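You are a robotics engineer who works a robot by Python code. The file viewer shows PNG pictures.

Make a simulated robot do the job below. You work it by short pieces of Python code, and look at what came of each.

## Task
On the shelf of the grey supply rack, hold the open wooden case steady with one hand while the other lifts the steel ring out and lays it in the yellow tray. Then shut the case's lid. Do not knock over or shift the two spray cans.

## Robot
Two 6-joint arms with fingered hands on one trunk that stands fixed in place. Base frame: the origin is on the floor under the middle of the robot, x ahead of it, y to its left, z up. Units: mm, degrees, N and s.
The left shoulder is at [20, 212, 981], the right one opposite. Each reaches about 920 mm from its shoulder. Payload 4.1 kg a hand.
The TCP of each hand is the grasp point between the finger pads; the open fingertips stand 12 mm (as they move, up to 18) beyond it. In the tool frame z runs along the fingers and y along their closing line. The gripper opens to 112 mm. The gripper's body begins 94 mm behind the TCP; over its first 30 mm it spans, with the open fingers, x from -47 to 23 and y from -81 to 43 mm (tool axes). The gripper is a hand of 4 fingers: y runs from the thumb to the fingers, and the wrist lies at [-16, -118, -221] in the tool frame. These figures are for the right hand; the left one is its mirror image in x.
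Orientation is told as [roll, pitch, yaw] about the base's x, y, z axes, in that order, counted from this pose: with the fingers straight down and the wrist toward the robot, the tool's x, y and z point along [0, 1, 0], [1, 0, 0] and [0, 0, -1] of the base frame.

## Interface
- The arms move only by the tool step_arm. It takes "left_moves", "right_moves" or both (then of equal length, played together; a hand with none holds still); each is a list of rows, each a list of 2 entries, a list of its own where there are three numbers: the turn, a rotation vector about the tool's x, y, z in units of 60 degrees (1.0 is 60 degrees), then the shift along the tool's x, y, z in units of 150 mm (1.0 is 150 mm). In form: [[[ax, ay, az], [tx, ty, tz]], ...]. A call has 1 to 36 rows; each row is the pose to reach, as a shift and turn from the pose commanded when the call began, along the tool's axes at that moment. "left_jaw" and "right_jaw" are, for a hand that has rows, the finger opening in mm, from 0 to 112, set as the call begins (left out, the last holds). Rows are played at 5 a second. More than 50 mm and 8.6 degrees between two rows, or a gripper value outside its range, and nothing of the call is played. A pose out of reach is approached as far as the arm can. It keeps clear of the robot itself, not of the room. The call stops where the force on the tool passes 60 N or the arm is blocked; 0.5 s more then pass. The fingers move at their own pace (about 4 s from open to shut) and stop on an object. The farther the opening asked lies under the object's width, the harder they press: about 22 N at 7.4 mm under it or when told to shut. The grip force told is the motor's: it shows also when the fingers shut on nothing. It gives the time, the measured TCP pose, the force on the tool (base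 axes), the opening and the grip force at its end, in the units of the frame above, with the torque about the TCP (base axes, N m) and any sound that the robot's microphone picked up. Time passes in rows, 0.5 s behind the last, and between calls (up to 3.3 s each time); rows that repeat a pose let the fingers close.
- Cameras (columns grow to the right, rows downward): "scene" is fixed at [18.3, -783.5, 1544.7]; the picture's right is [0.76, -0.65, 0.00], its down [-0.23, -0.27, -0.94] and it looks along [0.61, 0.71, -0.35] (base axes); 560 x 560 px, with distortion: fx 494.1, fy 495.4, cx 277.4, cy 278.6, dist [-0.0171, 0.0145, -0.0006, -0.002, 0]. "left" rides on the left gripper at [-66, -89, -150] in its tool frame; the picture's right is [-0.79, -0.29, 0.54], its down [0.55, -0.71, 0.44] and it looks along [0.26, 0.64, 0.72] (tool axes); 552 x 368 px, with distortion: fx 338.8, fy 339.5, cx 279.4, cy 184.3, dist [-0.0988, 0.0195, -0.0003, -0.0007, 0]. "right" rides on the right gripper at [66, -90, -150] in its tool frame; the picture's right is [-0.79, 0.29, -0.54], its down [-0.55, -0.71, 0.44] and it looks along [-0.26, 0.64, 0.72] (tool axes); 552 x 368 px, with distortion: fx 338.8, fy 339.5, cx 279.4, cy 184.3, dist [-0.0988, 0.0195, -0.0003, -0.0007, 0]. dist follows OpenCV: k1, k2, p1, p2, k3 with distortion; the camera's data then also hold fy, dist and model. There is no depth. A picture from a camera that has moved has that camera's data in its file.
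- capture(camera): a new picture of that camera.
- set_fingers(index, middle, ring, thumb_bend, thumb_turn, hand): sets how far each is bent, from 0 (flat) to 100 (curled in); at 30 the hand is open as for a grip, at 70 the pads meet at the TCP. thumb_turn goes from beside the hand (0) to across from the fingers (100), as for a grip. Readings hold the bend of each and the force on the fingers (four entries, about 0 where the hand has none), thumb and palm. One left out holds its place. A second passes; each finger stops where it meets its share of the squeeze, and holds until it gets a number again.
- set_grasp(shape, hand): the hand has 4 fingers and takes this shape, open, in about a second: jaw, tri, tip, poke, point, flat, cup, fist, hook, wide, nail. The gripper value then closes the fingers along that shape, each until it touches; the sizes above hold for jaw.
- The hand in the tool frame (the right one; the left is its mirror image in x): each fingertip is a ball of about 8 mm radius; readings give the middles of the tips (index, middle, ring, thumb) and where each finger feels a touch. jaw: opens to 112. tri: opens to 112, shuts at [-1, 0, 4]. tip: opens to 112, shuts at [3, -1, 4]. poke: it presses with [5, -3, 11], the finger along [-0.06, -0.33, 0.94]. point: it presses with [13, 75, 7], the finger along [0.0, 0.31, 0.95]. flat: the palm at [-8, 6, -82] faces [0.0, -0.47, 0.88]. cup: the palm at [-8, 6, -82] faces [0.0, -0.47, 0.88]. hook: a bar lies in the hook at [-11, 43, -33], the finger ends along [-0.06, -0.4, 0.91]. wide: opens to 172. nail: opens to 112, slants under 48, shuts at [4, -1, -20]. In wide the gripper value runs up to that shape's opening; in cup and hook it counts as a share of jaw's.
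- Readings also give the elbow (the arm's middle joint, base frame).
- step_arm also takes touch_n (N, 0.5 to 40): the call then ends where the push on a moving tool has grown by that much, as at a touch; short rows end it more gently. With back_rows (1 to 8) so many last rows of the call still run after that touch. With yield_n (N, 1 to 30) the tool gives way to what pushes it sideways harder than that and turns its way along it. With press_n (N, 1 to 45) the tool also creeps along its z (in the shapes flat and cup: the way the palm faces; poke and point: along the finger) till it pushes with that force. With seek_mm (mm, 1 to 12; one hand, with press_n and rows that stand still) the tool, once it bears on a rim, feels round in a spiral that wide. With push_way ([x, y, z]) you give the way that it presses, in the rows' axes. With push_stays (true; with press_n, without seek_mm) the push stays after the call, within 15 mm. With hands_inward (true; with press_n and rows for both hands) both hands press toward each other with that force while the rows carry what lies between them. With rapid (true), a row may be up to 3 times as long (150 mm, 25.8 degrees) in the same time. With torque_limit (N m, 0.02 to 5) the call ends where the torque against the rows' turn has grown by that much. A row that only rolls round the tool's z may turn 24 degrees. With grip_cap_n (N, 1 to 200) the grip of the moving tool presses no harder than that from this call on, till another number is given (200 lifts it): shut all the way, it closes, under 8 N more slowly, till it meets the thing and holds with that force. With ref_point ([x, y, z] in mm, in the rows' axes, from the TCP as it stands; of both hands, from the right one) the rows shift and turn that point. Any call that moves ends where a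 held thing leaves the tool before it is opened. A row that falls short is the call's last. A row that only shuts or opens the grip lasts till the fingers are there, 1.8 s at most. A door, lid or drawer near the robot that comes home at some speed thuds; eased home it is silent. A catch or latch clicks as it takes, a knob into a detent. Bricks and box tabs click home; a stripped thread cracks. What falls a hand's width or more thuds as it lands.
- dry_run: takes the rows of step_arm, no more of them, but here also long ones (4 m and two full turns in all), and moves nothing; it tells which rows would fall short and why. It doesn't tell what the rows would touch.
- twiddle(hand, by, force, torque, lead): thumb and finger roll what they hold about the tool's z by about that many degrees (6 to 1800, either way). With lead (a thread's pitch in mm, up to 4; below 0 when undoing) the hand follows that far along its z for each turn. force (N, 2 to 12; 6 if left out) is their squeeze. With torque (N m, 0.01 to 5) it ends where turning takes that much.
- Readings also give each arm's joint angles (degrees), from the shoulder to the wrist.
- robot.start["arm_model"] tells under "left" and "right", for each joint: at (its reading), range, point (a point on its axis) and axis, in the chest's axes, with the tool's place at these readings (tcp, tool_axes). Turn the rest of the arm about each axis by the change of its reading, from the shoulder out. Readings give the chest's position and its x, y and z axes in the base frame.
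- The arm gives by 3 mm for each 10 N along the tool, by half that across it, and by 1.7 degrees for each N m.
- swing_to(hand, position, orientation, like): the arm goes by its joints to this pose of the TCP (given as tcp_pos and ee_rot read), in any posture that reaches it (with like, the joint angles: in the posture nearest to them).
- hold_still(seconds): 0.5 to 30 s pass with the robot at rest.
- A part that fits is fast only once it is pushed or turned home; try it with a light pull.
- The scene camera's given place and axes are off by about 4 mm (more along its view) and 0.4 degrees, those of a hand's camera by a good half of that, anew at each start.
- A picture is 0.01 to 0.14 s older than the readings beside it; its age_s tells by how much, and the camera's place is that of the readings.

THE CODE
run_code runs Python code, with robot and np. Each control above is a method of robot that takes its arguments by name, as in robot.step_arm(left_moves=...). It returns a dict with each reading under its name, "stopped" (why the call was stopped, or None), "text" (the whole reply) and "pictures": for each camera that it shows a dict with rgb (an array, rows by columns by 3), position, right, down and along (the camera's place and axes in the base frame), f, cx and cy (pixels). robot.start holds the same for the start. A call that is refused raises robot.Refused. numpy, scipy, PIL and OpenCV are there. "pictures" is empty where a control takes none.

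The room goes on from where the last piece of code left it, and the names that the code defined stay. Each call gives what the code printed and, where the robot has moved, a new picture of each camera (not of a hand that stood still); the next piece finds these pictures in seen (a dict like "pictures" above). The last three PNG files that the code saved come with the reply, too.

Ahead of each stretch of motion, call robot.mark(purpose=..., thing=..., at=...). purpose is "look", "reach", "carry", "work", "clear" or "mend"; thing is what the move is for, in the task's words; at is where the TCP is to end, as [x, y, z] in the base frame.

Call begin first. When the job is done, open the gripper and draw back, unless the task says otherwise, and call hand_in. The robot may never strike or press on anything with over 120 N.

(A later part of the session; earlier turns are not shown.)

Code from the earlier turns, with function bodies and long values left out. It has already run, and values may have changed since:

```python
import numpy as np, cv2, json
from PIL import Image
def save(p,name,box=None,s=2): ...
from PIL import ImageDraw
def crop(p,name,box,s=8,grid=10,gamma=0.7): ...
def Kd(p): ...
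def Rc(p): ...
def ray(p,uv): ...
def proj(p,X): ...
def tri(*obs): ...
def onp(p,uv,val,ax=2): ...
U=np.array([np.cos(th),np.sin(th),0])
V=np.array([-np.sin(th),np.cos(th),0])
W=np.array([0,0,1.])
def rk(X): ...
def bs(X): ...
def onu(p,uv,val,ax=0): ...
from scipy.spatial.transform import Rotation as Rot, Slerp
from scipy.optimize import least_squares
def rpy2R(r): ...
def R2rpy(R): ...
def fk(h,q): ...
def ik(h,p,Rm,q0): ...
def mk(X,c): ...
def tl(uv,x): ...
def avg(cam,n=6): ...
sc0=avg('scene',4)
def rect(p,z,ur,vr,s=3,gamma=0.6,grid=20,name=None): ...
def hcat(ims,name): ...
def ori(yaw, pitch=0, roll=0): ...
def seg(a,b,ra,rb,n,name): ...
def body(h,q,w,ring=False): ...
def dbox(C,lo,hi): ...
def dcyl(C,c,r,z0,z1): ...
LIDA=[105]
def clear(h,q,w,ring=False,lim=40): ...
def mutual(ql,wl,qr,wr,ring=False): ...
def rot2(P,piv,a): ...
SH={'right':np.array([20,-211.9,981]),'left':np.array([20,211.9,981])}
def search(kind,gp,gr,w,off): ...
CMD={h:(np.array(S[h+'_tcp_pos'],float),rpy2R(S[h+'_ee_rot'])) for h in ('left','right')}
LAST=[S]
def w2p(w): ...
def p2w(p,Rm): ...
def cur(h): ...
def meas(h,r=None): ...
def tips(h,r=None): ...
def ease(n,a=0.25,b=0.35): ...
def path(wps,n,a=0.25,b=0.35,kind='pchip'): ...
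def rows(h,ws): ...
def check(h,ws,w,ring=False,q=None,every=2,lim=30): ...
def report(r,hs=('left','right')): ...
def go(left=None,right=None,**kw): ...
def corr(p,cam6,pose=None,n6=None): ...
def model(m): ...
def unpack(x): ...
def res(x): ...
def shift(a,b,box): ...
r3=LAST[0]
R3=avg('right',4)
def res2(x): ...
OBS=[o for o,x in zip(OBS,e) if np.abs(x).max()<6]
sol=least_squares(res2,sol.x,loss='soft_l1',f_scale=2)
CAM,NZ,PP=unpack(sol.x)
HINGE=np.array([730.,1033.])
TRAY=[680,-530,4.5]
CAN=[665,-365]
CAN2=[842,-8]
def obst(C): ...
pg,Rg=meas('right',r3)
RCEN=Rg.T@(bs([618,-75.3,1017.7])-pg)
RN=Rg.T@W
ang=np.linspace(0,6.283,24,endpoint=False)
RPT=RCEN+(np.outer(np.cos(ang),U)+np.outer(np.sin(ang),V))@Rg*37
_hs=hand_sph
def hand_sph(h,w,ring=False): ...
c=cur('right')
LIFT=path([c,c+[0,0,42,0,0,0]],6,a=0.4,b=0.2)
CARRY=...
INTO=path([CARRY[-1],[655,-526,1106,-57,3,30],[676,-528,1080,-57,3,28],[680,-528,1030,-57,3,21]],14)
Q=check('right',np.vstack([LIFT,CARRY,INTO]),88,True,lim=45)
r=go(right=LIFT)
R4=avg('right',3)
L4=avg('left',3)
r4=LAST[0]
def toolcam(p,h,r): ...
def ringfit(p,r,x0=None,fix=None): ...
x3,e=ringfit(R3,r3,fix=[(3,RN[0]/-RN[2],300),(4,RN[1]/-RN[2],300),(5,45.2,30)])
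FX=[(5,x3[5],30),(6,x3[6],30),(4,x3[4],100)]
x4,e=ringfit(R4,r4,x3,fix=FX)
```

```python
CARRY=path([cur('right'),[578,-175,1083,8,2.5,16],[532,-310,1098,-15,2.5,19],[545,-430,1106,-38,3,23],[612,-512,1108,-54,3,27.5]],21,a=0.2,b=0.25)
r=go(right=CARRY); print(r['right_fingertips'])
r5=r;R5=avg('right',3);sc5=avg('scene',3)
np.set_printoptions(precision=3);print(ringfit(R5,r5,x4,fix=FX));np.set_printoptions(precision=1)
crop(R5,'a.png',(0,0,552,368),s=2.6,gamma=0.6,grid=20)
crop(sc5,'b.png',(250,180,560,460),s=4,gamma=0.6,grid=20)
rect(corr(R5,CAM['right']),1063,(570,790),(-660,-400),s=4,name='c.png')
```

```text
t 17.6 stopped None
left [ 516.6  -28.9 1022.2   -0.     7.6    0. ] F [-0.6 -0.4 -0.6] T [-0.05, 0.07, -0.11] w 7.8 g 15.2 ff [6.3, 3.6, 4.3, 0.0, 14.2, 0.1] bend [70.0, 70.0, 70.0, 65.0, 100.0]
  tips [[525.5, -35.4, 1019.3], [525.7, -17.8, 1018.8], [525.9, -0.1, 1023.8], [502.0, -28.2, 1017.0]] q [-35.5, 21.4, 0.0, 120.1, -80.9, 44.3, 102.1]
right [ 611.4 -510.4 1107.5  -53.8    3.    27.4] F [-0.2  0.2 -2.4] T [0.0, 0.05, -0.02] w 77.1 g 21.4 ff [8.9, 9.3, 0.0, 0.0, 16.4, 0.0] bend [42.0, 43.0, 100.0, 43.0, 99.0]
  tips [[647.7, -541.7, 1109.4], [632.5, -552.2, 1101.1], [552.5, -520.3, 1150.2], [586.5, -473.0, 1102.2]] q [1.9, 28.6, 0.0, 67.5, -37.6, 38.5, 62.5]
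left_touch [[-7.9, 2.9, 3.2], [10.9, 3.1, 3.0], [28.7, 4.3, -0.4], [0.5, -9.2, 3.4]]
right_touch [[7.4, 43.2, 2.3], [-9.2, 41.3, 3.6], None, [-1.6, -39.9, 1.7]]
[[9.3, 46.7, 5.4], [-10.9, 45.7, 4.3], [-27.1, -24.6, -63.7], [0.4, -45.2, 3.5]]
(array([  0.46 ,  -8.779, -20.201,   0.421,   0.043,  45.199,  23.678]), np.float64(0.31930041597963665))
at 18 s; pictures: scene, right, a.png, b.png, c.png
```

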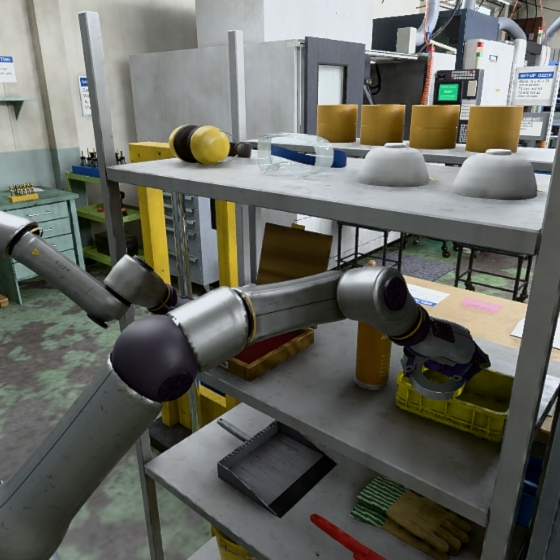

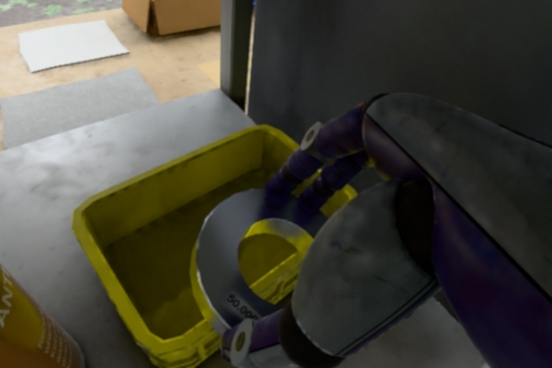

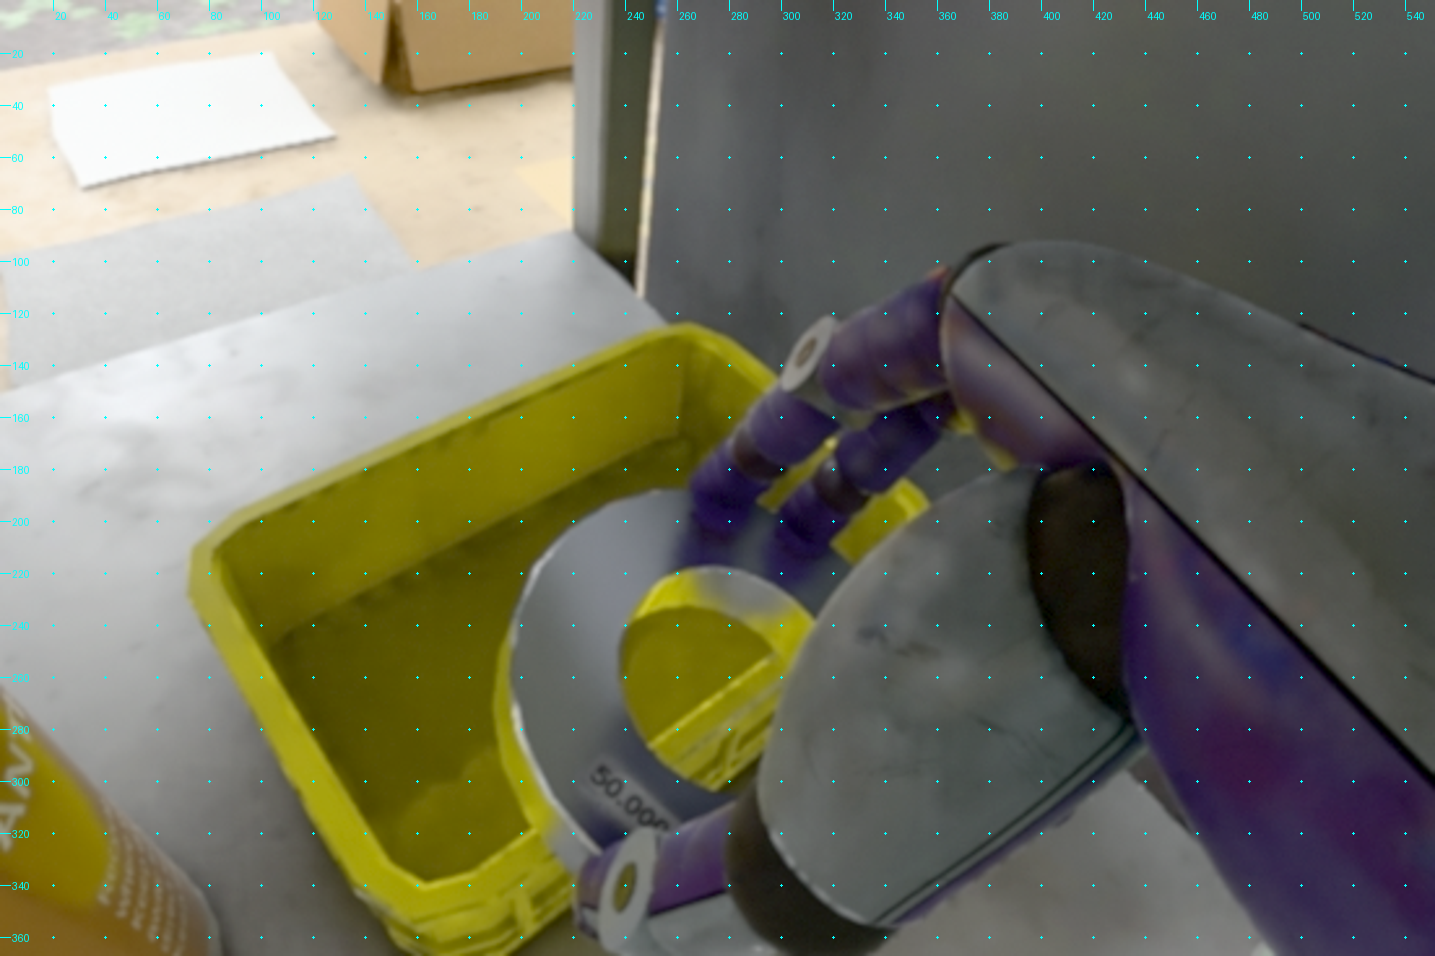

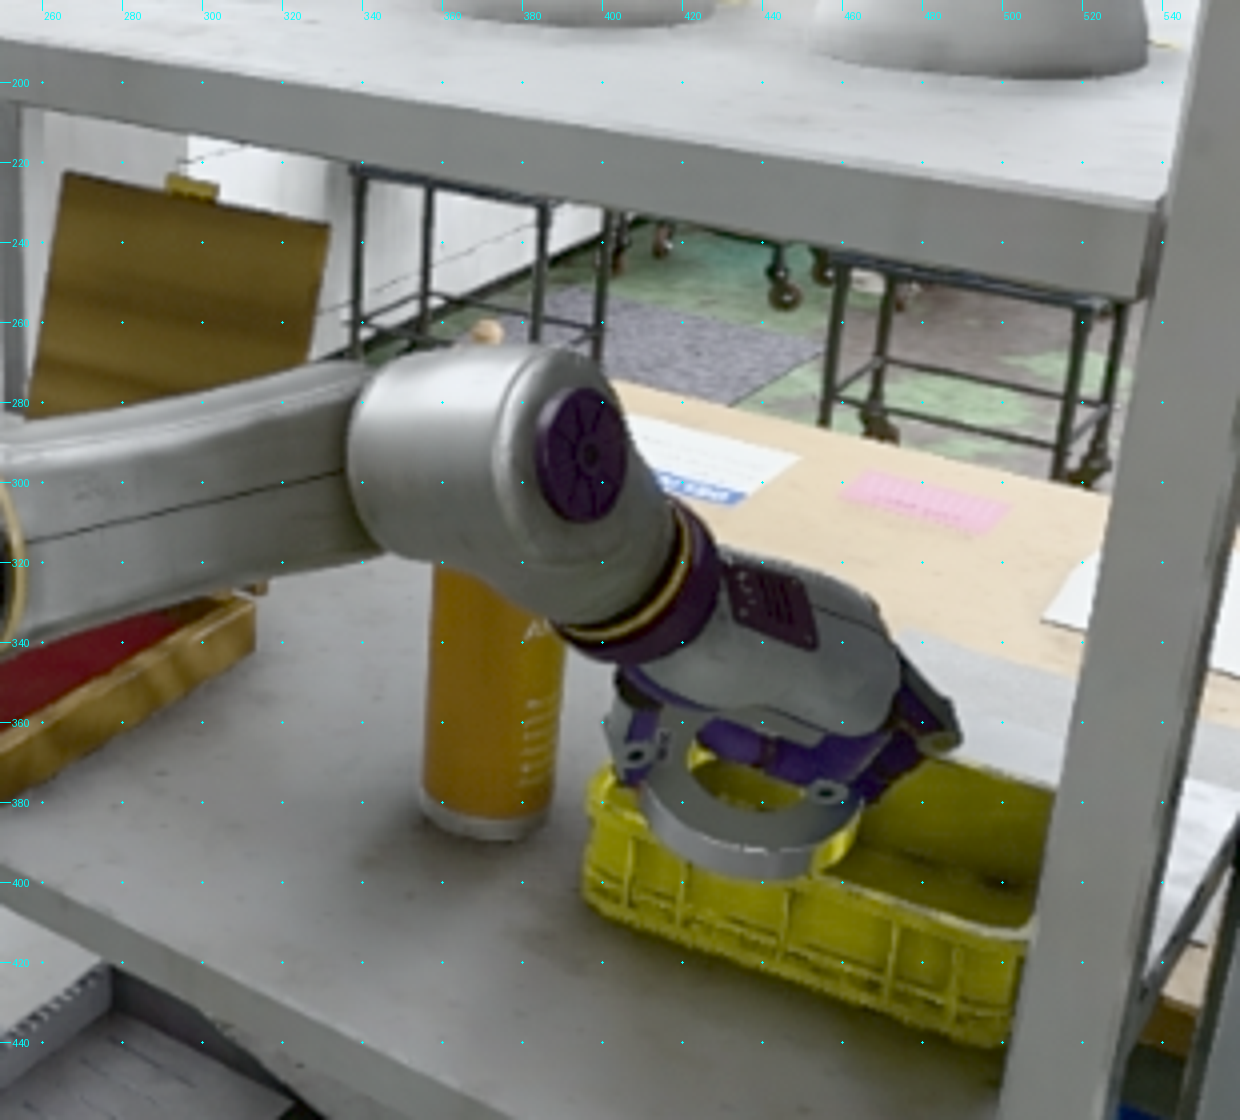

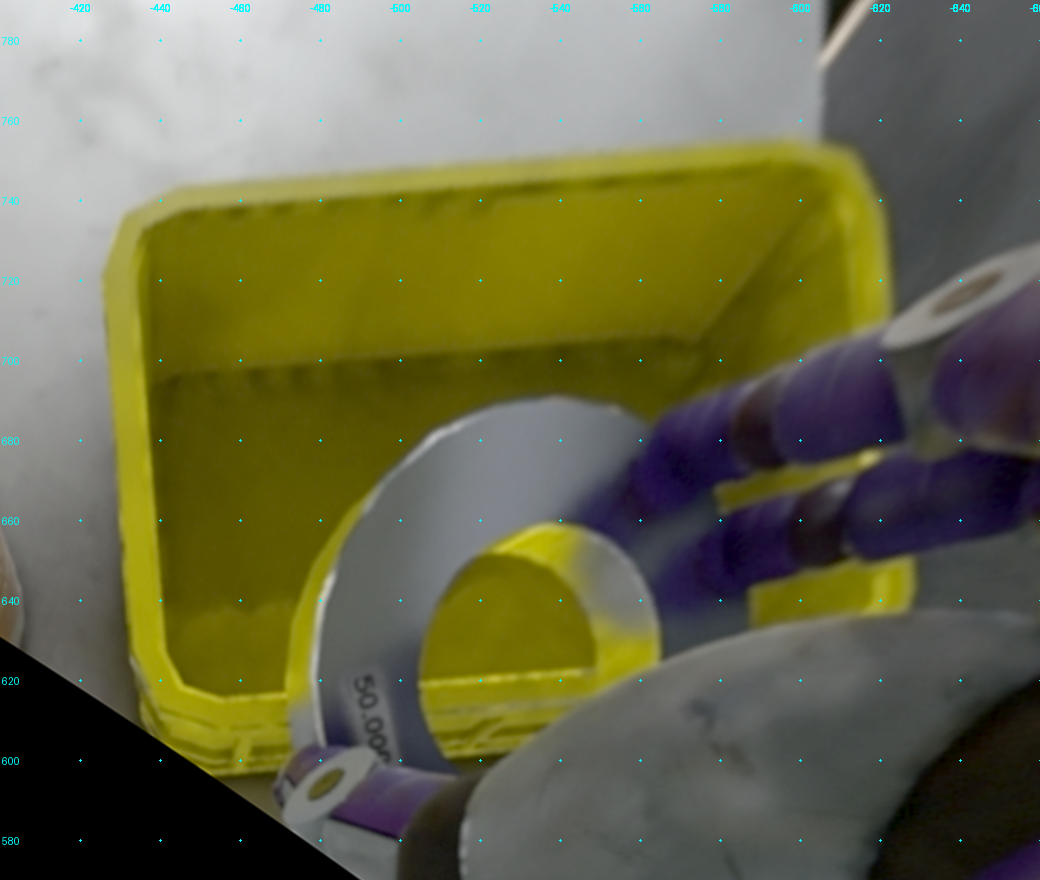

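```python
R5c=corr(R5,CAM['right']); s_=corr(sc0,CAM['scene'])
print(rk(R5c['position']))
X,e=tri((R5c,(101,246.5)),(s_,(421,377)));print('floor BL',rk(X),e)
for z in (1003,1008,1013,1018): print(z,onu(R5c,(180,205),z,2),onu(R5c,(262,168),z,2),onu(s_,(463,389),z,2))
for uv in [(0,262),(40,304),(79,350)]:
    o,v=ray(R5c,uv);o=rk(o)[:2];v=rk(v)[:2];v/=np.linalg.norm(v);d=np.array(CAN)-o;print('can edge dist',v[0]*d[1]-v[1]*d[0])
TRAY=[681.7,-527,4.5]
for fin in ([683,-532,1030,-57,3,20],[683,-532,1030,-55,3.5,19.5],[683,-532,1030,-53,3.5,19],[683,-528,1030,-53,3.5,19]):
    q,e=ik('right',*w2p(np.array(fin)),r5['right_joint angles']);print(fin,q[3].round(),round(np.linalg.norm(fk('right',q)[2][5]-SH['right'])),clear('right',q,98,True))
INTO=path([cur('right'),[658,-527,1106,-55,3,30],[679,-531,1080,-55,3.3,27.5],[683,-532,1046,-55,3.5,22]],11,a=0.25,b=0.3)
Q=check('right',INTO,84,True,lim=45,every=1);print([round(np.linalg.norm(fk('right',q)[2][5]-SH['right'])) for q in Q])
print(robot.dry_run(right_moves=rows('right',np.vstack([INTO,[[683,-532,1034,-55,3.5,20],[683,-532,1020,-55,3.5,19.5]]])))['text'])
crop(sc5,'a.png',(70,240,230,350),s=7,gamma=0.6,grid=20)
```

```text
[ 545.3 -439.4 1265.8]
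floor BL [ 740.4 -436.3 1003.2] [array([-0.5,  1.2]), array([ 0.5, -0.2])]
1003 [ 748.1 -515.6 1003. ] [ 749.5 -614.7 1003. ] [ 750. -518. 1003.]
1008 [ 744.2 -514.2 1008. ] [ 745.6 -611.4 1008. ] [ 742.1 -520.4 1008. ]
1013 [ 740.4 -512.7 1013. ] [ 741.7 -608.1 1013. ] [ 734.1 -522.8 1013. ]
1018 [ 736.5 -511.3 1018. ] [ 737.9 -604.7 1018. ] [ 726.1 -525.2 1018. ]
can edge dist 31.0305131577093
can edge dist 31.139780826668044
can edge dist 28.18040051587395
[683, -532, 1030, -57, 3, 20] 40.0 658 {'shelf': (10, 'ring'), 'can': (24, 'cam'), 'tray': (6, 'fing')}
[683, -532, 1030, -55, 3.5, 19.5] 39.0 658 {'shelf': (10, 'ring'), 'can': (24, 'cam'), 'tray': (7, 'fing')}
[683, -532, 1030, -53, 3.5, 19] 37.0 659 {'shelf': (10, 'ring'), 'can': (26, 'cam'), 'tray': (8, 'fing')}
[683, -528, 1030, -53, 3.5, 19] 39.0 658 {'shelf': (10, 'ring'), 'can': (22, 'cam'), 'tray': (10, 'tip')}
0 [ 616. -514. 1108.  -54.    3.   28.] [  2.  30.  66. -37.  39.  62.] 0.0 {'upper': (33, 'wrist'), 'tray': (22, 'ring')}
1 [ 627. -518. 1108.  -54.    3.   29.] [  2.  32.  62. -35.  39.  60.] 0.0 {'upper': (33, 'wrist'), 'tray': (20, 'ring')}
2 [ 640. -522. 1107.  -55.    3.   30.] [  3.  35.  56. -33.  41.  58.] 0.0 {'upper': (33, 'wrist'), 'tray': (18, 'ring')}
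3 [ 652. -526. 1107.  -55.    3.   30.] [  3.  38.  50. -31.  43.  56.] 0.0 {'upper': (34, 'wrist'), 'tray': (17, 'ring')}
4 [ 663. -528. 1104.  -55.    3.   30.] [  3.  41.  43. -30.  46.  54.] 0.0 {'upper': (37, 'wrist'), 'tray': (16, 'ring')}
5 [ 673. -530. 1094.  -55.    3.   29.] [  3.  45.  38. -29.  48.  53.] 0.0 {'tray': (12, 'ring')}
6 [ 679. -531. 1081.  -55.    3.   28.] [  3.  47.  36. -31.  49.  53.] 0.0 {'tray': (12, 'ring')}
7 [ 681. -532. 1069.  -55.    3.   26.] [  3.  48.  37. -32.  48.  53.] 0.0 {'shelf': (45, 'ring'), 'tray': (13, 'ring')}
8 [ 683. -532. 1058.  -55.    3.   24.] [  3.  49.  37. -34.  49.  54.] 0.0 {'shelf': (35, 'ring'), 'tray': (14, 'ring')}
9 [ 683. -532. 1049.  -55.    3.   23.] [  3.  49.  37. -36.  49.  54.] 0.0 {'shelf': (27, 'ring'), 'can': (41, 'cam'), 'tray': (14, 'ring')}
10 [ 683. -532. 1046.  -55.    4.   22.] [  3.  50.  38. -36.  49.  55.] 0.0 {'shelf': (24, 'ring'), 'can': (37, 'cam'), 'tray': (14, 'ring')}
[616, 623, 633, 642, 650, 656, 658, 658, 658, 659, 659]
every row is in reach
right fingertips at the last pose, as now bent (base frame): [[802.0, -435.0, 1021.0], [788.0, -448.0, 1015.0], [709.0, -423.0, 1069.0], [731.0, -376.0, 1014.0]]
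at 18 s; pictures: scene, a.png
```

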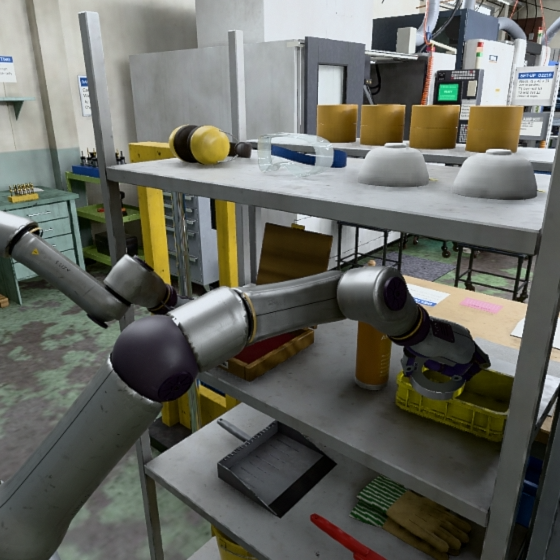

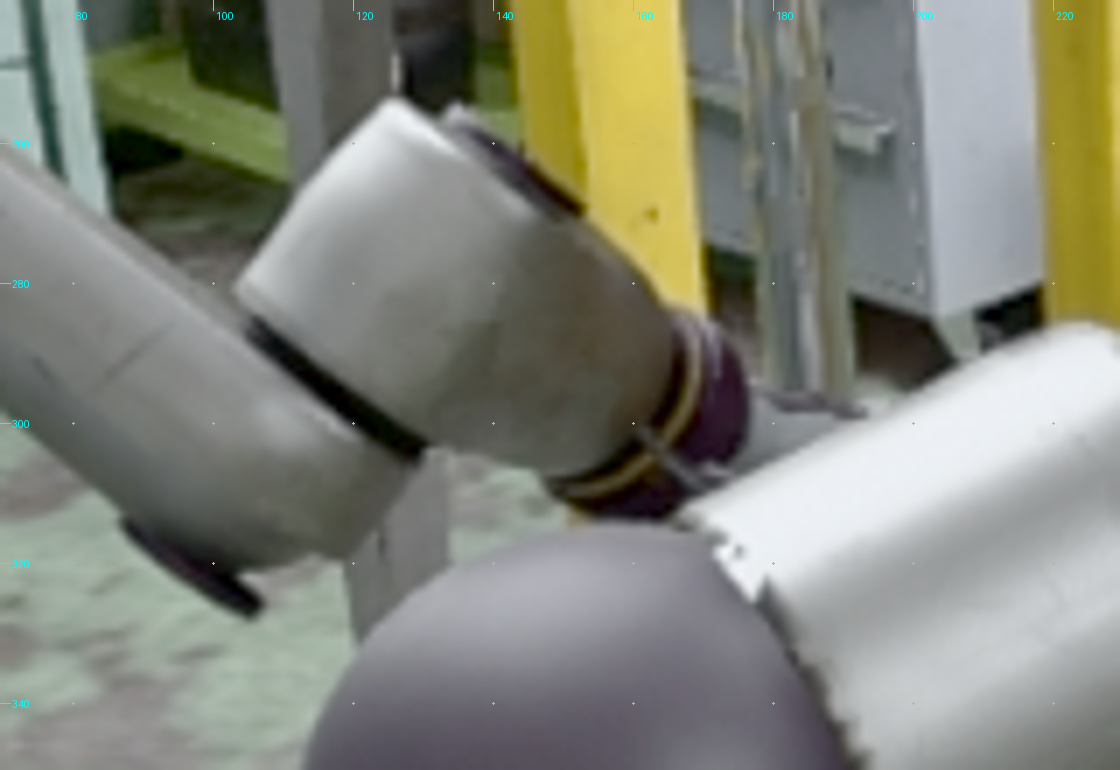

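```python
p,Rm,P,AX=fk('left',r5['left_joint angles'])
for t in (60,45,0,-40,-80,-100,-110,-120): print(t,proj(s_,P[5]+AX[5]*t)[0])
print(proj(s_,P[3:5]))
def body(h,q,w,ring=False):
    p,Rm,P,AX=fk(h,q); C,r,n=hand_sph(h,w,ring); C=p+C@Rm.T
    a=AX[5]*(1 if h=='right' else -1); f=(P[5]-P[4])/np.linalg.norm(P[5]-P[4])
    s=seg(P[3],P[4]+f*20,55,45,4,'fore')+seg(P[4]+f*30+a*10,P[5]+a*72,42,42,7,'fore')+seg(P[5]-a*15,P[5]+a*72,48,46,4,'wside')+seg(P[2],P[3],60,55,5,'upper')
    return rk(np.vstack([C,[a for a,_,_ in s]])),np.r_[r,[a for _,a,_ in s]],n+[a for _,_,a in s]
def overlay(p,r,name,ring=False):
    im=Image.fromarray(p['rgb']).resize((1400,1400),Image.BICUBIC);d=ImageDraw.Draw(im);pc=corr(p,CAM['scene'])
    for h in ('left','right'):
        C,rr,n=body(h,r[h+'_joint angles'],r[h+'_gripper_width'],ring and h=='right');X=bs(C);uv=(proj(pc,X)+.5)*2.5;z=(X-pc['position'])@pc['along']
        for (x,y),k in zip(uv,rr*494*2.5/z): d.ellipse([x-k,y-k,x+k,y+k],outline=(255,0,0))
    im.crop((0,450,1400,1200)).save(name)
overlay(sc5,r5,'a.png',True)
for fin in ([683,-532,1022,-57,3,20],[683,-532,1022,-55,3.5,19.5],[683,-532,1022,-53,3.5,19],[683,-530,1022,-51,3.5,19.5]):
    q,e=ik('right',*w2p(np.array(fin)),r5['right_joint angles']);print(fin,q[3].round(),round(np.linalg.norm(fk('right',q)[2][5]-SH['right'])),clear('right',q,98,True))
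    C,rr,n=body('right',q,98);d=obst(C)['can']-rr;print({k:round(min(x for x,m in zip(d,n) if m==k)) for k in set(n)})
Q=check('right',INTO,84,True,lim=45,every=2)
```

```text
60 [151.8 251.8]
45 [146.6 258.1]
0 [131.2 277.1]
-40 [117.3 294.2]
-80 [103.2 311.6]
-100 [ 96.1 320.3]
-110 [ 92.5 324.7]
-120 [ 89.  329.1]
[[-30.3 224. ]
 [ 23.4 239.3]]
[683, -532, 1022, -57, 3, 20] 43.0 655 {'shelf': (2, 'ring'), 'can': (21, 'cam'), 'tray': (6, 'fing')}
{'fing': 154, 'cam': 21, 'fore': 49, 'tip': 170, 'palm': 98, 'thumb': 78, 'upper': 304, 'curl': 161, 'ttip': 77, 'wrist': 82, 'wside': 45}
[683, -532, 1022, -55, 3.5, 19.5] 43.0 655 {'shelf': (2, 'ring'), 'can': (22, 'cam'), 'tray': (7, 'fing')}
{'fing': 153, 'cam': 22, 'fore': 51, 'tip': 169, 'palm': 99, 'thumb': 79, 'upper': 305, 'curl': 161, 'ttip': 78, 'wrist': 84, 'wside': 47}
[683, -532, 1022, -53, 3.5, 19] 41.0 656 {'shelf': (2, 'ring'), 'can': (24, 'cam'), 'tray': (8, 'fing')}
{'fing': 153, 'cam': 24, 'fore': 52, 'tip': 168, 'palm': 100, 'thumb': 80, 'upper': 302, 'curl': 162, 'ttip': 80, 'wrist': 87, 'wside': 48}
[683, -530, 1022, -51, 3.5, 19.5] 41.0 655 {'shelf': (2, 'ring'), 'can': (27, 'cam'), 'tray': (7, 'thumb')}
{'fing': 151, 'cam': 27, 'fore': 56, 'tip': 166, 'palm': 102, 'thumb': 80, 'upper': 304, 'curl': 161, 'ttip': 79, 'wrist': 91, 'wside': 52}
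0 [ 616. -514. 1108.  -54.    3.   28.] [  2.  30.  66. -37.  39.  62.] 0.0 {'upper': (33, 'wrist'), 'tray': (22, 'ring')}
2 [ 640. -522. 1107.  -55.    3.   30.] [  3.  35.  56. -33.  41.  58.] 0.0 {'upper': (33, 'wrist'), 'tray': (18, 'ring')}
4 [ 663. -528. 1104.  -55.    3.   30.] [  3.  41.  43. -30.  46.  54.] 0.0 {'upper': (37, 'wrist'), 'tray': (16, 'ring')}
6 [ 679. -531. 1081.  -55.    3.   28.] [  3.  47.  36. -31.  49.  53.] 0.0 {'tray': (12, 'ring')}
8 [ 683. -532. 1058.  -55.    3.   24.] [  3.  49.  37. -34.  49.  54.] 0.0 {'shelf': (35, 'ring'), 'tray': (14, 'ring')}
10 [ 683. -532. 1046.  -55.    4.   22.] [  3.  50.  38. -36.  49.  55.] 0.0 {'shelf': (24, 'ring'), 'can': (37, 'cam'), 'tray': (14, 'ring')}
at 18 s; pictures: a.png
```

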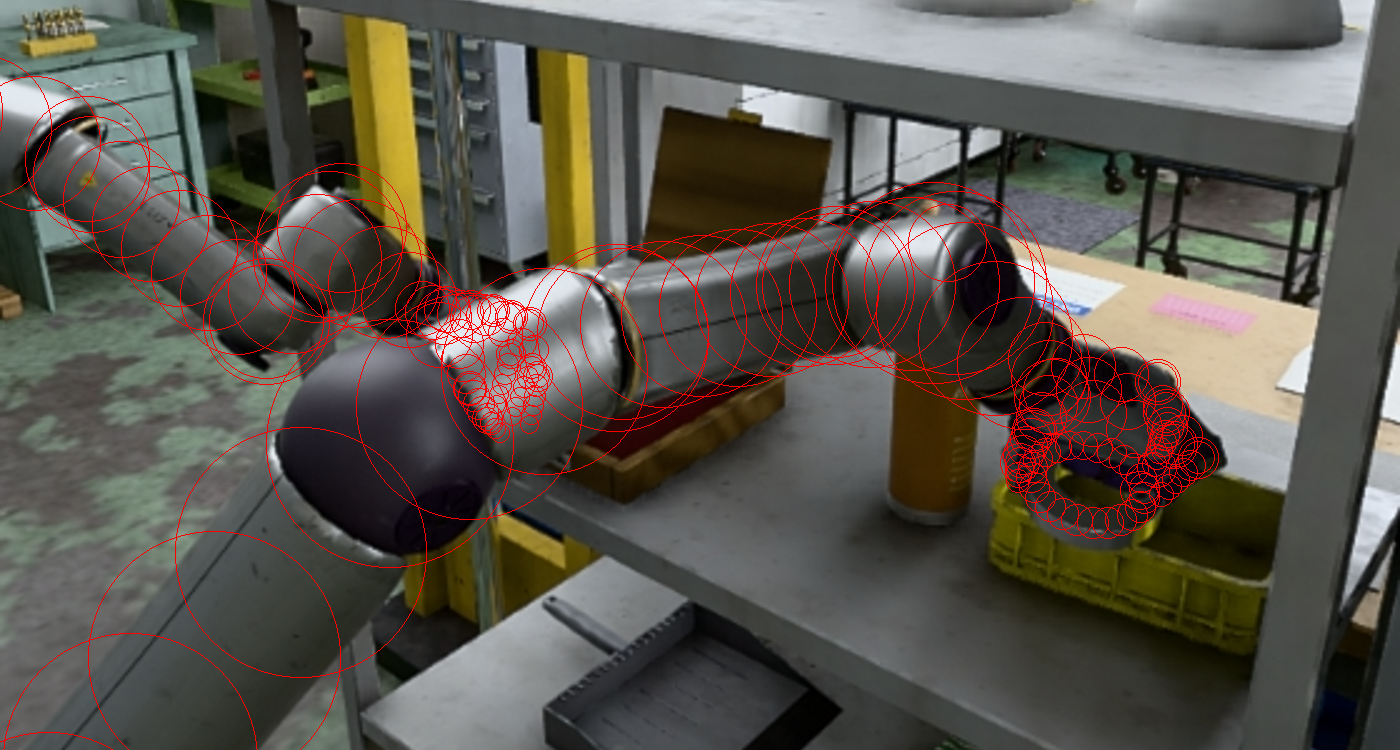

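```python
pp,Rm=meas('right',r5);print(rk(fk('right',r5['right_joint angles'])[0]-pp))
def tl2(uv,x,cam=s_):
    o,v=ray(cam,uv);o=(o-pp)@Rm;v=v@Rm;return o+v*(x-o[0])/v[0]
print('mid pip',tl2((484,364),-21),tl2((489.5,362),-21),'ring pip',tl2((456.5,377.5),-44),'thumb ip',tl2((408.5,368),-10))
box=(385,310,515,410);s=10
im=crop(sc5,'a.png',box,s=s,gamma=0.5);d=ImageDraw.Draw(im)
def mk(X,c,k=4):
    for u in proj(s_,X):
        x,y=(u[0]-box[0]+.5)*s,(u[1]-box[1]+.5)*s; d.ellipse([x-k,y-k,x+k,y+k],fill=c)
mk(bs(tips('right',r5)),(0,255,0))
n=np.array([.21,.043,-1]);n/=np.linalg.norm(n);e1=np.array([1.,0,0]);e1-=n*(n@e1);e1/=np.linalg.norm(e1);e2=np.cross(e1,n);an=np.linspace(0,6.28,60)
for dz in (0,18): mk(pp+(np.array([-3.5,-.5,-3])-n*dz+45*(np.outer(np.cos(an),e1)+np.outer(np.sin(an),e2)))@Rm.T,(255,0,0),2)
im.save('a.png')
```

```text
[0.2 0.2 0.4]
mid pip [-21.   64.  -47.9] [-21.   71.2 -53.3] ring pip [-44.   17.1 -47.6] thumb ip [-10.  -48.5 -22.8]
at 18 s; pictures: a.png
```

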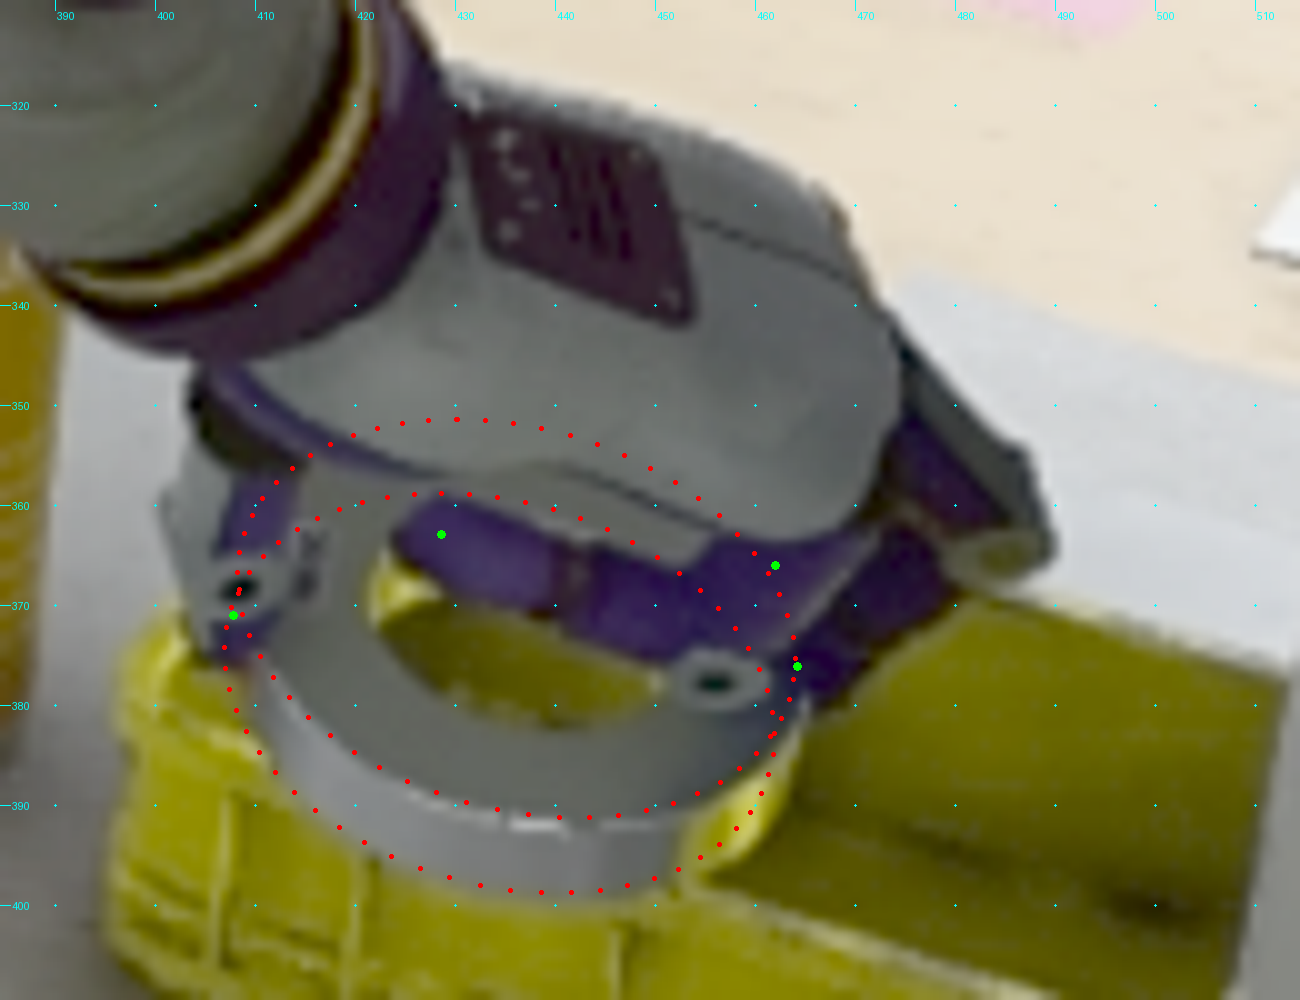

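```python
CMD['right']=((CMD['right'][0]+meas('right')[0])/2,CMD['right'][1])
INTO=path([cur('right'),[658,-523,1106,-54,3,30],[679,-527,1080,-53.5,3.2,27.5],[683.5,-528,1040,-53,3.2,20.7]],12,a=0.25,b=0.25)
r=go(right=INTO)
if not r['stopped'] and abs(r['right_force'][2]+2.5)<2 and np.linalg.norm(r['right_force'][:2])<2.5:
    DOWN=[np.array([683.5,-528,z,-53,3.2,np.interp(z,[1016,1028,1040],[17.8,18.8,20.7])]) for z in np.arange(1038.5,1015,-1.5)]
    r=go(right=DOWN,touch_n=2.0)
```

```text
t 20.5 stopped None
left [ 516.5  -28.9 1022.2   -0.     7.6    0. ] F [-0.5  0.1 -0.8] T [-0.06, 0.01, -0.12] w 7.8 g 15.3 ff [6.5, 3.6, 4.2, 0.0, 14.4, 0.0] bend [70.0, 70.0, 70.0, 65.0, 100.0]
  tips [[525.4, -35.4, 1019.3], [525.5, -17.8, 1018.8], [525.8, -0.1, 1023.8], [501.9, -28.2, 1017.0]] q [-35.5, 21.4, 0.0, 120.1, -80.9, 44.3, 102.1]
right [ 684.  -527.5 1040.9  -52.7    3.3   20.5] F [ 0.3  0.8 -4. ] T [0.01, 0.01, 0.01] w 78.1 g 21.6 ff [7.6, 8.6, 0.1, 0.0, 14.5, 0.1] bend [41.0, 42.0, 100.0, 44.0, 99.0]
  tips [[720.8, -558.2, 1041.8], [705.1, -569.3, 1035.1], [629.4, -534.5, 1089.6], [658.4, -490.3, 1034.6]] q [2.4, 51.0, 0.0, 34.8, -34.6, 50.6, 50.9]
left_touch [[-6.9, 2.6, 3.0], [11.2, 3.9, 2.8], [29.3, 3.8, -0.6], [0.2, -8.8, 4.1]]
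right_touch [[7.4, 43.1, 1.7], [-8.7, 42.0, 5.0], None, [-0.7, -40.9, 3.2]]
t 23.7 stopped stopped in row 14 (right hand): the force on the tool changed by as much as was asked; the commanded pose now lies on the row's line, as far along as the tool got
left [ 516.4  -28.9 1022.4   -0.     7.6    0. ] F [-0.6 -0.9  0.4] T [-0.05, 0.02, -0.12] w 6.0 g 15.3 ff [6.5, 3.1, 3.7, 0.0, 14.0, 0.0] bend [70.0, 69.0, 70.0, 66.0, 100.0]
  tips [[525.3, -35.4, 1019.5], [525.4, -17.8, 1019.0], [525.7, -0.1, 1024.0], [501.8, -28.2, 1017.2]] q [-35.5, 21.4, 0.0, 120.1, -80.8, 44.3, 102.1]
right [ 683.2 -527.9 1022.   -53.1    3.2   17.8] F [ 0.   0.7 -1.6] T [-0.03, 0.06, 0.01] w 77.5 g 21.9 ff [9.5, 10.2, 0.0, 0.1, 16.7, 0.0] bend [42.0, 42.0, 100.0, 43.0, 99.0]
  tips [[719.7, -559.0, 1022.3], [703.7, -570.1, 1016.5], [630.5, -533.1, 1072.9], [657.4, -491.5, 1015.7]] q [2.3, 51.1, 0.0, 38.4, -38.4, 49.5, 53.6]
left_touch [[-6.9, 2.9, 3.9], [10.6, 3.7, 4.1], [28.6, 4.1, -0.9], [0.3, -8.9, 3.5]]
right_touch [[6.4, 44.1, 2.4], [-8.9, 42.4, 5.3], None, [-1.8, -39.8, 3.5]]
stopped in row 14 (right hand) the force on the tool changed by as much as was asked; the commanded pose now lies on the row's line, as far along as the tool got
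at 24 s; pictures: scene, right
```

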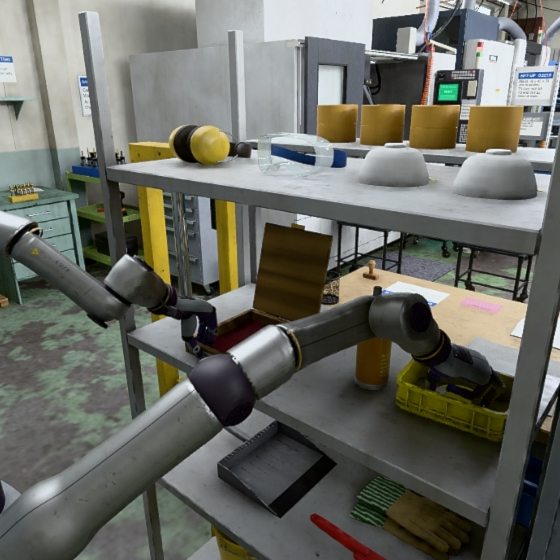

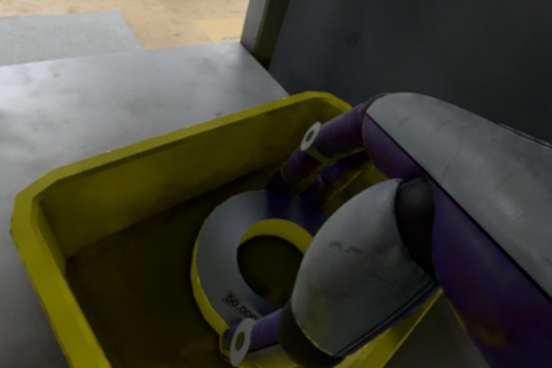

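```python
w=cur('right')+[0,0,-2,0,0,-0.6]
r=go(right=[w])
robot.mark(purpose='clear',thing='steel ring',at=bs([400,-400,1120]).round().tolist())
r=go(right=[w],right_jaw=100)
r6=r;R6=avg('right',3);sc6=avg('scene',3)
crop(R6,'a.png',(0,60,460,368),s=3,gamma=0.5,grid=20)
print('tray shift',shift(sc0,sc6,(392,398,500,445)),'can',shift(sc0,sc6,(350,355,392,395)))
```

```text
t 24.4 stopped None
left [ 516.4  -28.9 1022.4   -0.     7.6    0. ] F [-1.4 -1.   1.3] T [-0.02, 0.04, -0.06] w 5.9 g 15.4 ff [6.5, 3.0, 3.8, 0.0, 14.2, 0.0] bend [70.0, 69.0, 70.0, 66.0, 100.0]
  tips [[525.3, -35.4, 1019.5], [525.4, -17.8, 1019.0], [525.7, -0.1, 1024.0], [501.8, -28.2, 1017.2]] q [-35.5, 21.4, 0.0, 120.1, -80.8, 44.3, 102.1]
right [ 682.2 -526.4 1022.   -53.1    3.1   17.3] F [ 1.  -0.7  1.1] T [0.04, 0.13, 0.03] w 77.4 g 21.3 ff [9.7, 10.5, 0.1, 0.1, 16.1, 0.1] bend [41.0, 42.0, 100.0, 44.0, 99.0]
  tips [[718.6, -557.5, 1022.1], [702.7, -569.2, 1016.5], [629.9, -531.4, 1073.4], [656.3, -490.0, 1015.8]] q [2.2, 51.4, 0.0, 37.9, -38.7, 50.1, 53.4]
left_touch [[-6.5, 2.2, 3.0], [11.0, 2.7, 4.0], [28.8, 4.2, -0.9], [-0.1, -9.5, 3.5]]
right_touch [[6.8, 44.2, 2.9], [-8.2, 42.7, 5.1], None, [-0.8, -40.1, 3.1]]
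t 26.7 stopped None
left [ 516.4  -28.9 1022.3   -0.     7.6    0. ] F [-0.6 -0.5 -0.3] T [-0.06, 0.07, -0.1] w 6.7 g 14.4 ff [6.5, 3.6, 3.8, 0.1, 14.4, 0.0] bend [70.0, 69.0, 70.0, 66.0, 100.0]
  tips [[525.3, -35.4, 1019.4], [525.4, -17.8, 1018.9], [525.7, -0.1, 1023.9], [501.8, -28.2, 1017.1]] q [-35.5, 21.4, 0.0, 120.1, -80.8, 44.3, 102.1]
right [ 681.7 -526.5 1022.   -53.1    3.1   17.2] F [ 1.  -0.6  0.4] T [-0.04, 0.02, 0.03] w 101.6 g 0.1 ff [0.1, 0.0, 0.0, 0.0, 0.1, 0.0] bend [34.0, 34.0, 94.0, 33.0, 98.0]
  tips [[725.5, -565.8, 1023.9], [709.7, -578.5, 1018.3], [636.0, -530.6, 1057.0], [647.2, -479.0, 1015.4]] q [2.2, 51.2, 0.0, 38.2, -38.7, 50.2, 53.4]
left_mean force [-0.24, -0.62, 0.22]
left_touch [[-6.8, 2.8, 2.7], [11.0, 2.5, 3.5], [29.7, 4.5, -0.8], [0.1, -8.9, 3.7]]
right_mean force [0.21, 0.02, -0.41]
tray shift (0.924, [-0.029999999329447746, 0.5199999809265137]) can (0.998, [-0.019999999552965164, 0.05999999865889549])
at 27 s; pictures: scene, right, a.png
```

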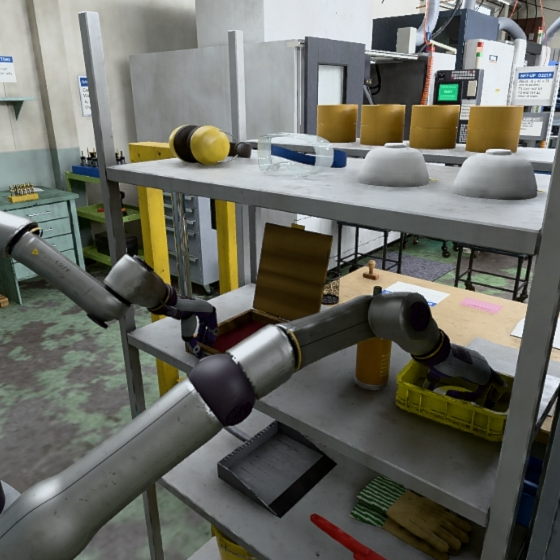

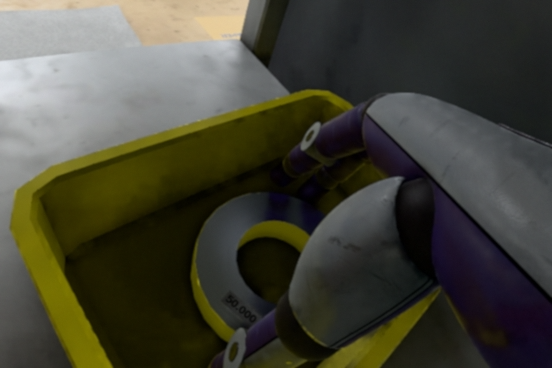

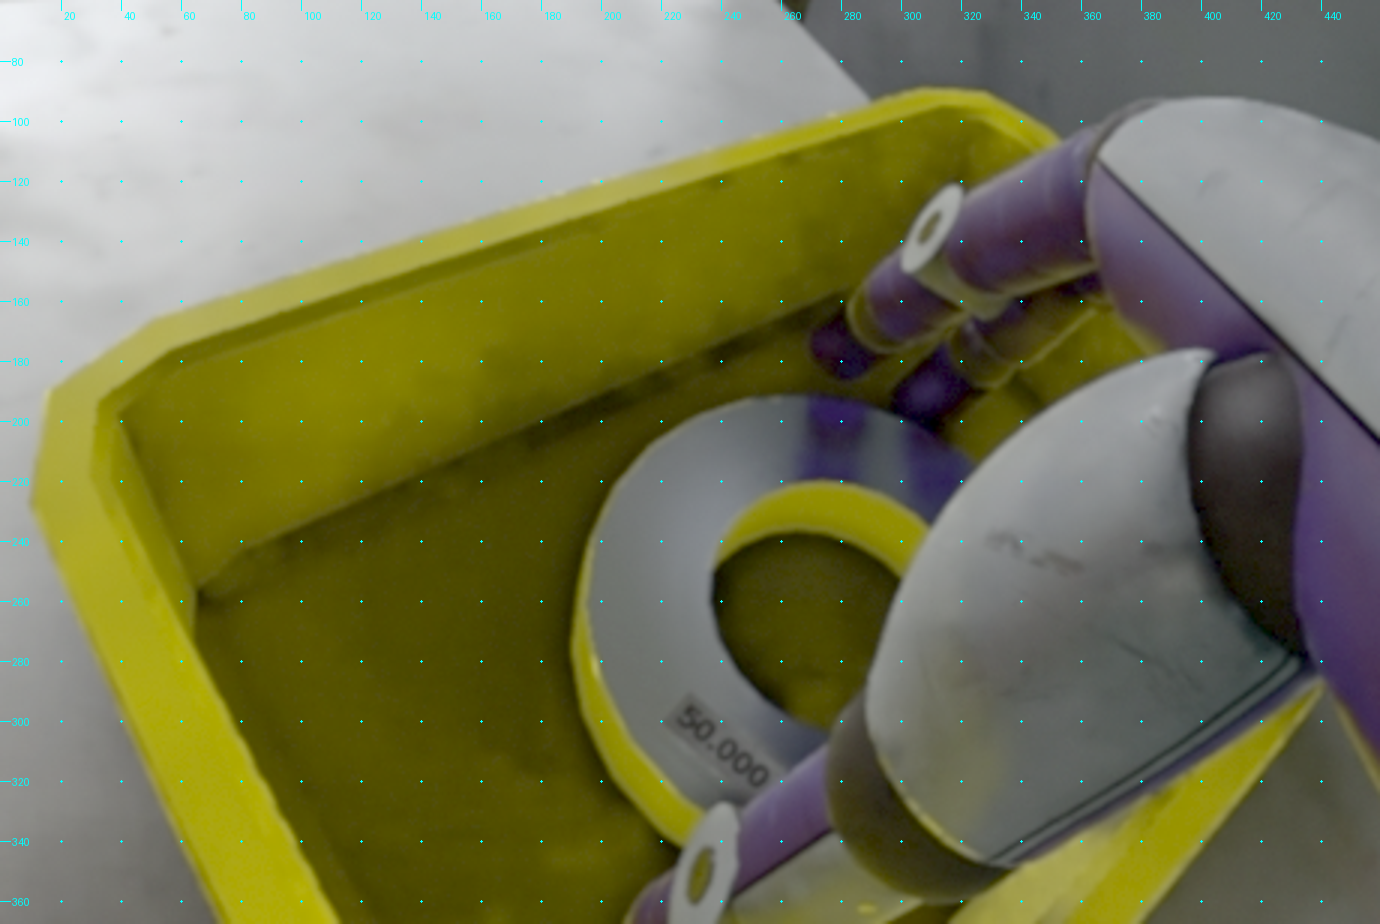

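```python
for h in CMD: CMD[h]=meas(h)
CAN2=[825,-8]
HINGE=np.array([731.,1033.5]); LIDA[0]=105.3
def lid2w(d,n,a):
    a=np.radians(a);return HINGE+d*np.array([-np.cos(a),np.sin(a)])+n*np.array([np.sin(a),np.cos(a)])
def w2lid(X,a):
    a=np.radians(a);X=np.array(X)[...,[0,2]]-HINGE;return np.stack([X@[-np.cos(a),np.sin(a)],X@[np.sin(a),np.cos(a)]],-1)
def pose_for(pt_tool,uz,ph,v=-77,yaw=0):
    o=rk(ori(yaw,ph,0)@np.array(pt_tool,float));return np.array([uz[0]-o[0],v,uz[1]-o[2],yaw,ph,0])
print(lid2w(217,0,105.3),lid2w(228,4,105.3))
ql=np.array(LAST[0]['left_joint angles']);qr=np.array(LAST[0]['right_joint angles'])
PRE=pose_for([0,50,4],(775,1276),48);print(PRE)
c=cur('left')
PL=np.vstack([[c]*4,path([c,[519,-34,1068,0,10,0],[600,-56,1165,0,30,0],PRE],20,a=0.3)])
Ql=check('left',PL,60,lim=45)
print('arc')
ARC=[pose_for([0,50,4],lid2w(222,28,a),48) for a in (105,95,85,75)]+[pose_for([0,-25,4],lid2w(d,-8,a),ph) for a,d,ph in ((60,175,48),(45,195,48),(30,205,46),(15,215,44),(0,229,42))]
Qa=check('left',ARC,60,q=Ql[-1],every=1,lim=45)
so=rk(s_['position'])
TG=np.array([[510,-76,1035],[510,-174,1032],[600,-76,1210],[790,-76,1245],[727,-174,1032],[510,22,1032]])
def occl(h,q):
    C,rr,n=body(h,q,100);out=[]
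    for t in TG:
        v=(t-so)/np.linalg.norm(t-so);D=C-so;out.append(round((np.linalg.norm(D-np.outer(D@v,v),axis=1)-rr).min()))
    return out
for w in ([296,-258,1337,-14.5,0,0],[400,-480,1100,-40,5,25],[400,-480,1090,-30,30,20],[380,-500,1050,-40,10,30],[380,-380,1150,0,0,0],[380,-480,1020,-20,10,20]):
    q,e=ik('right',*w2p(np.array(w,float)),qr);print(w,q.round(),round(e),occl('right',q),clear('right',q,100,lim=80))
```

```text
[ 788.3 1242.8] [ 795.  1252.4]
[ 738.6  -77.  1241.5    0.    48.     0. ]
0 [ 516.  -29. 1022.   -0.    8.    0.] [-36.  21. 120. -81.  44. 102.] 0.0 {'shelf': (1, 'ttip'), 'case': (-2, 'tip')}
2 [ 516.  -29. 1022.   -0.    8.    0.] [-36.  21. 120. -81.  44. 102.] 0.0 {'shelf': (1, 'ttip'), 'case': (-2, 'tip')}
4 [ 516.  -29. 1026.   -0.    8.    0.] [-36.  21. 120. -80.  45. 102.] 0.0 {'shelf': (5, 'ttip'), 'case': (-2, 'tip')}
6 [ 517.  -32. 1049.   -0.    9.    0.] [-38.  20. 117. -77.  47.  98.] 0.0 {'shelf': (28, 'ttip'), 'case': (11, 'tip')}
8 [ 523.  -37. 1084.    0.   12.    0.] [-40.  19. 114. -76.  49.  95.] 0.0 {'case': (36, 'ttip')}
10 [ 546.  -44. 1118.    0.   18.    0.] [-40.  20. 110. -82.  51.  97.] 0.0 {}
12 [ 579.  -52. 1148.    0.   26.    0.] [-38.  22. 107. -92.  51. 101.] 0.0 {}
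14 [ 612.  -58. 1175.    0.   32.    0.] [-36.  25. 102. -99.  50. 104.] 0.0 {}
16 [ 647.  -65. 1199.    0.   38.    0.] [ -34.   28.   96. -105.   49.  105.] 0.0 {'upper': (27, 'wside')}
18 [ 685.  -70. 1219.    0.   42.    0.] [ -31.   32.   88. -110.   48.  105.] 0.0 {'upper': (11, 'wside')}
20 [ 717.  -74. 1234.    0.   46.    0.] [ -30.   36.   81. -114.   46.  105.] 0.0 {'upper': (7, 'wside'), 'lid': (32, 'tip')}
22 [ 736.  -77. 1241.    0.   48.    0.] [ -28.   39.   76. -115.   44.  104.] 0.0 {'upper': (8, 'wside'), 'lid': (17, 'tip')}
23 [ 739.  -77. 1242.    0.   48.    0.] [ -28.   39.   75. -115.   44.  104.] 0.0 {'upper': (8, 'wside'), 'lid': (15, 'tip')}
arc
0 [ 779.  -77. 1206.    0.   48.    0.] [ -25.   45.   69. -118.   41.  107.] 0.0 {'upper': (43, 'wside'), 'can2': (19, 'tip'), 'lid': (-13, 'tip')}
1 [ 742.  -77. 1218.    0.   48.    0.] [ -27.   39.   78. -120.   45.  110.] 0.0 {'upper': (32, 'wside'), 'can2': (41, 'tip'), 'lid': (5, 'tip')}
2 [ 703.  -77. 1223.    0.   48.    0.] [ -29.   34.   87. -120.   48.  113.] 0.0 {'upper': (28, 'wside'), 'lid': (44, 'tip')}
3 [ 664.  -77. 1221.    0.   48.    0.] [ -32.   30.   96. -121.   52.  116.] 0.0 {'upper': (44, 'wside')}
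4 [ 650.  -77. 1202.    0.   48.    0.] [ -32.   29.  101. -124.   55.  121.] 0.0 {}
5 [ 601.  -77. 1187.    0.   48.    0.] [ -36.   25.  112. -124.   61.  125.] 0.0 {}
6 [ 564.  -77. 1150.    0.   46.    0.] [ -38.   24.  121. -123.   65.  131.] 0.0 {}
7 [ 536.  -77. 1102.    0.   44.    0.] [ -39.   25.  129. -124.   69.  138.] 0.0 {'case': (30, 'ttip')}
8 [ 518.  -77. 1045.    0.   42.    0.] [ -39.   29.  135. -126.   73.  147.] 0.0 {'shelf': (6, 'ttip'), 'case': (8, 'ttip')}
[296, -258, 1337, -14.5, 0, 0] [-55.   0.   0.  70. -43. 100.  41.] 0 [129, 156, 23, 88, 160, 104] {}
[400, -480, 1100, -40, 5, 25] [  9.  -4.   0. 109. -21.  25.  35.] 0 [-26, -33, 40, 86, 3, -36] {}
[400, -480, 1090, -30, 30, 20] [ 14.  -8.   0. 128. -16. -12.  12.] 0 [14, 15, 122, 176, 73, 23] {}
[380, -500, 1050, -40, 10, 30] [ 21.  -3.   0. 111.  20.  15. -10.] 0 [-16, -31, 79, 124, 38, -7] {'shelf': (64, 'tip')}
[380, -380, 1150, 0, 0, 0] [-12.  -3.   0.  98. -22.  53.   4.] 0 [46, 9, -44, 20, -10, 46] {}
[380, -480, 1020, -20, 10, 20] [ 22.   1.   0. 106.  28.  26. -36.] 0 [-17, -26, 76, 122, 21, -7] {'shelf': (37, 'tip')}
at 27 s; pictures: none, as the robot has not moved
```

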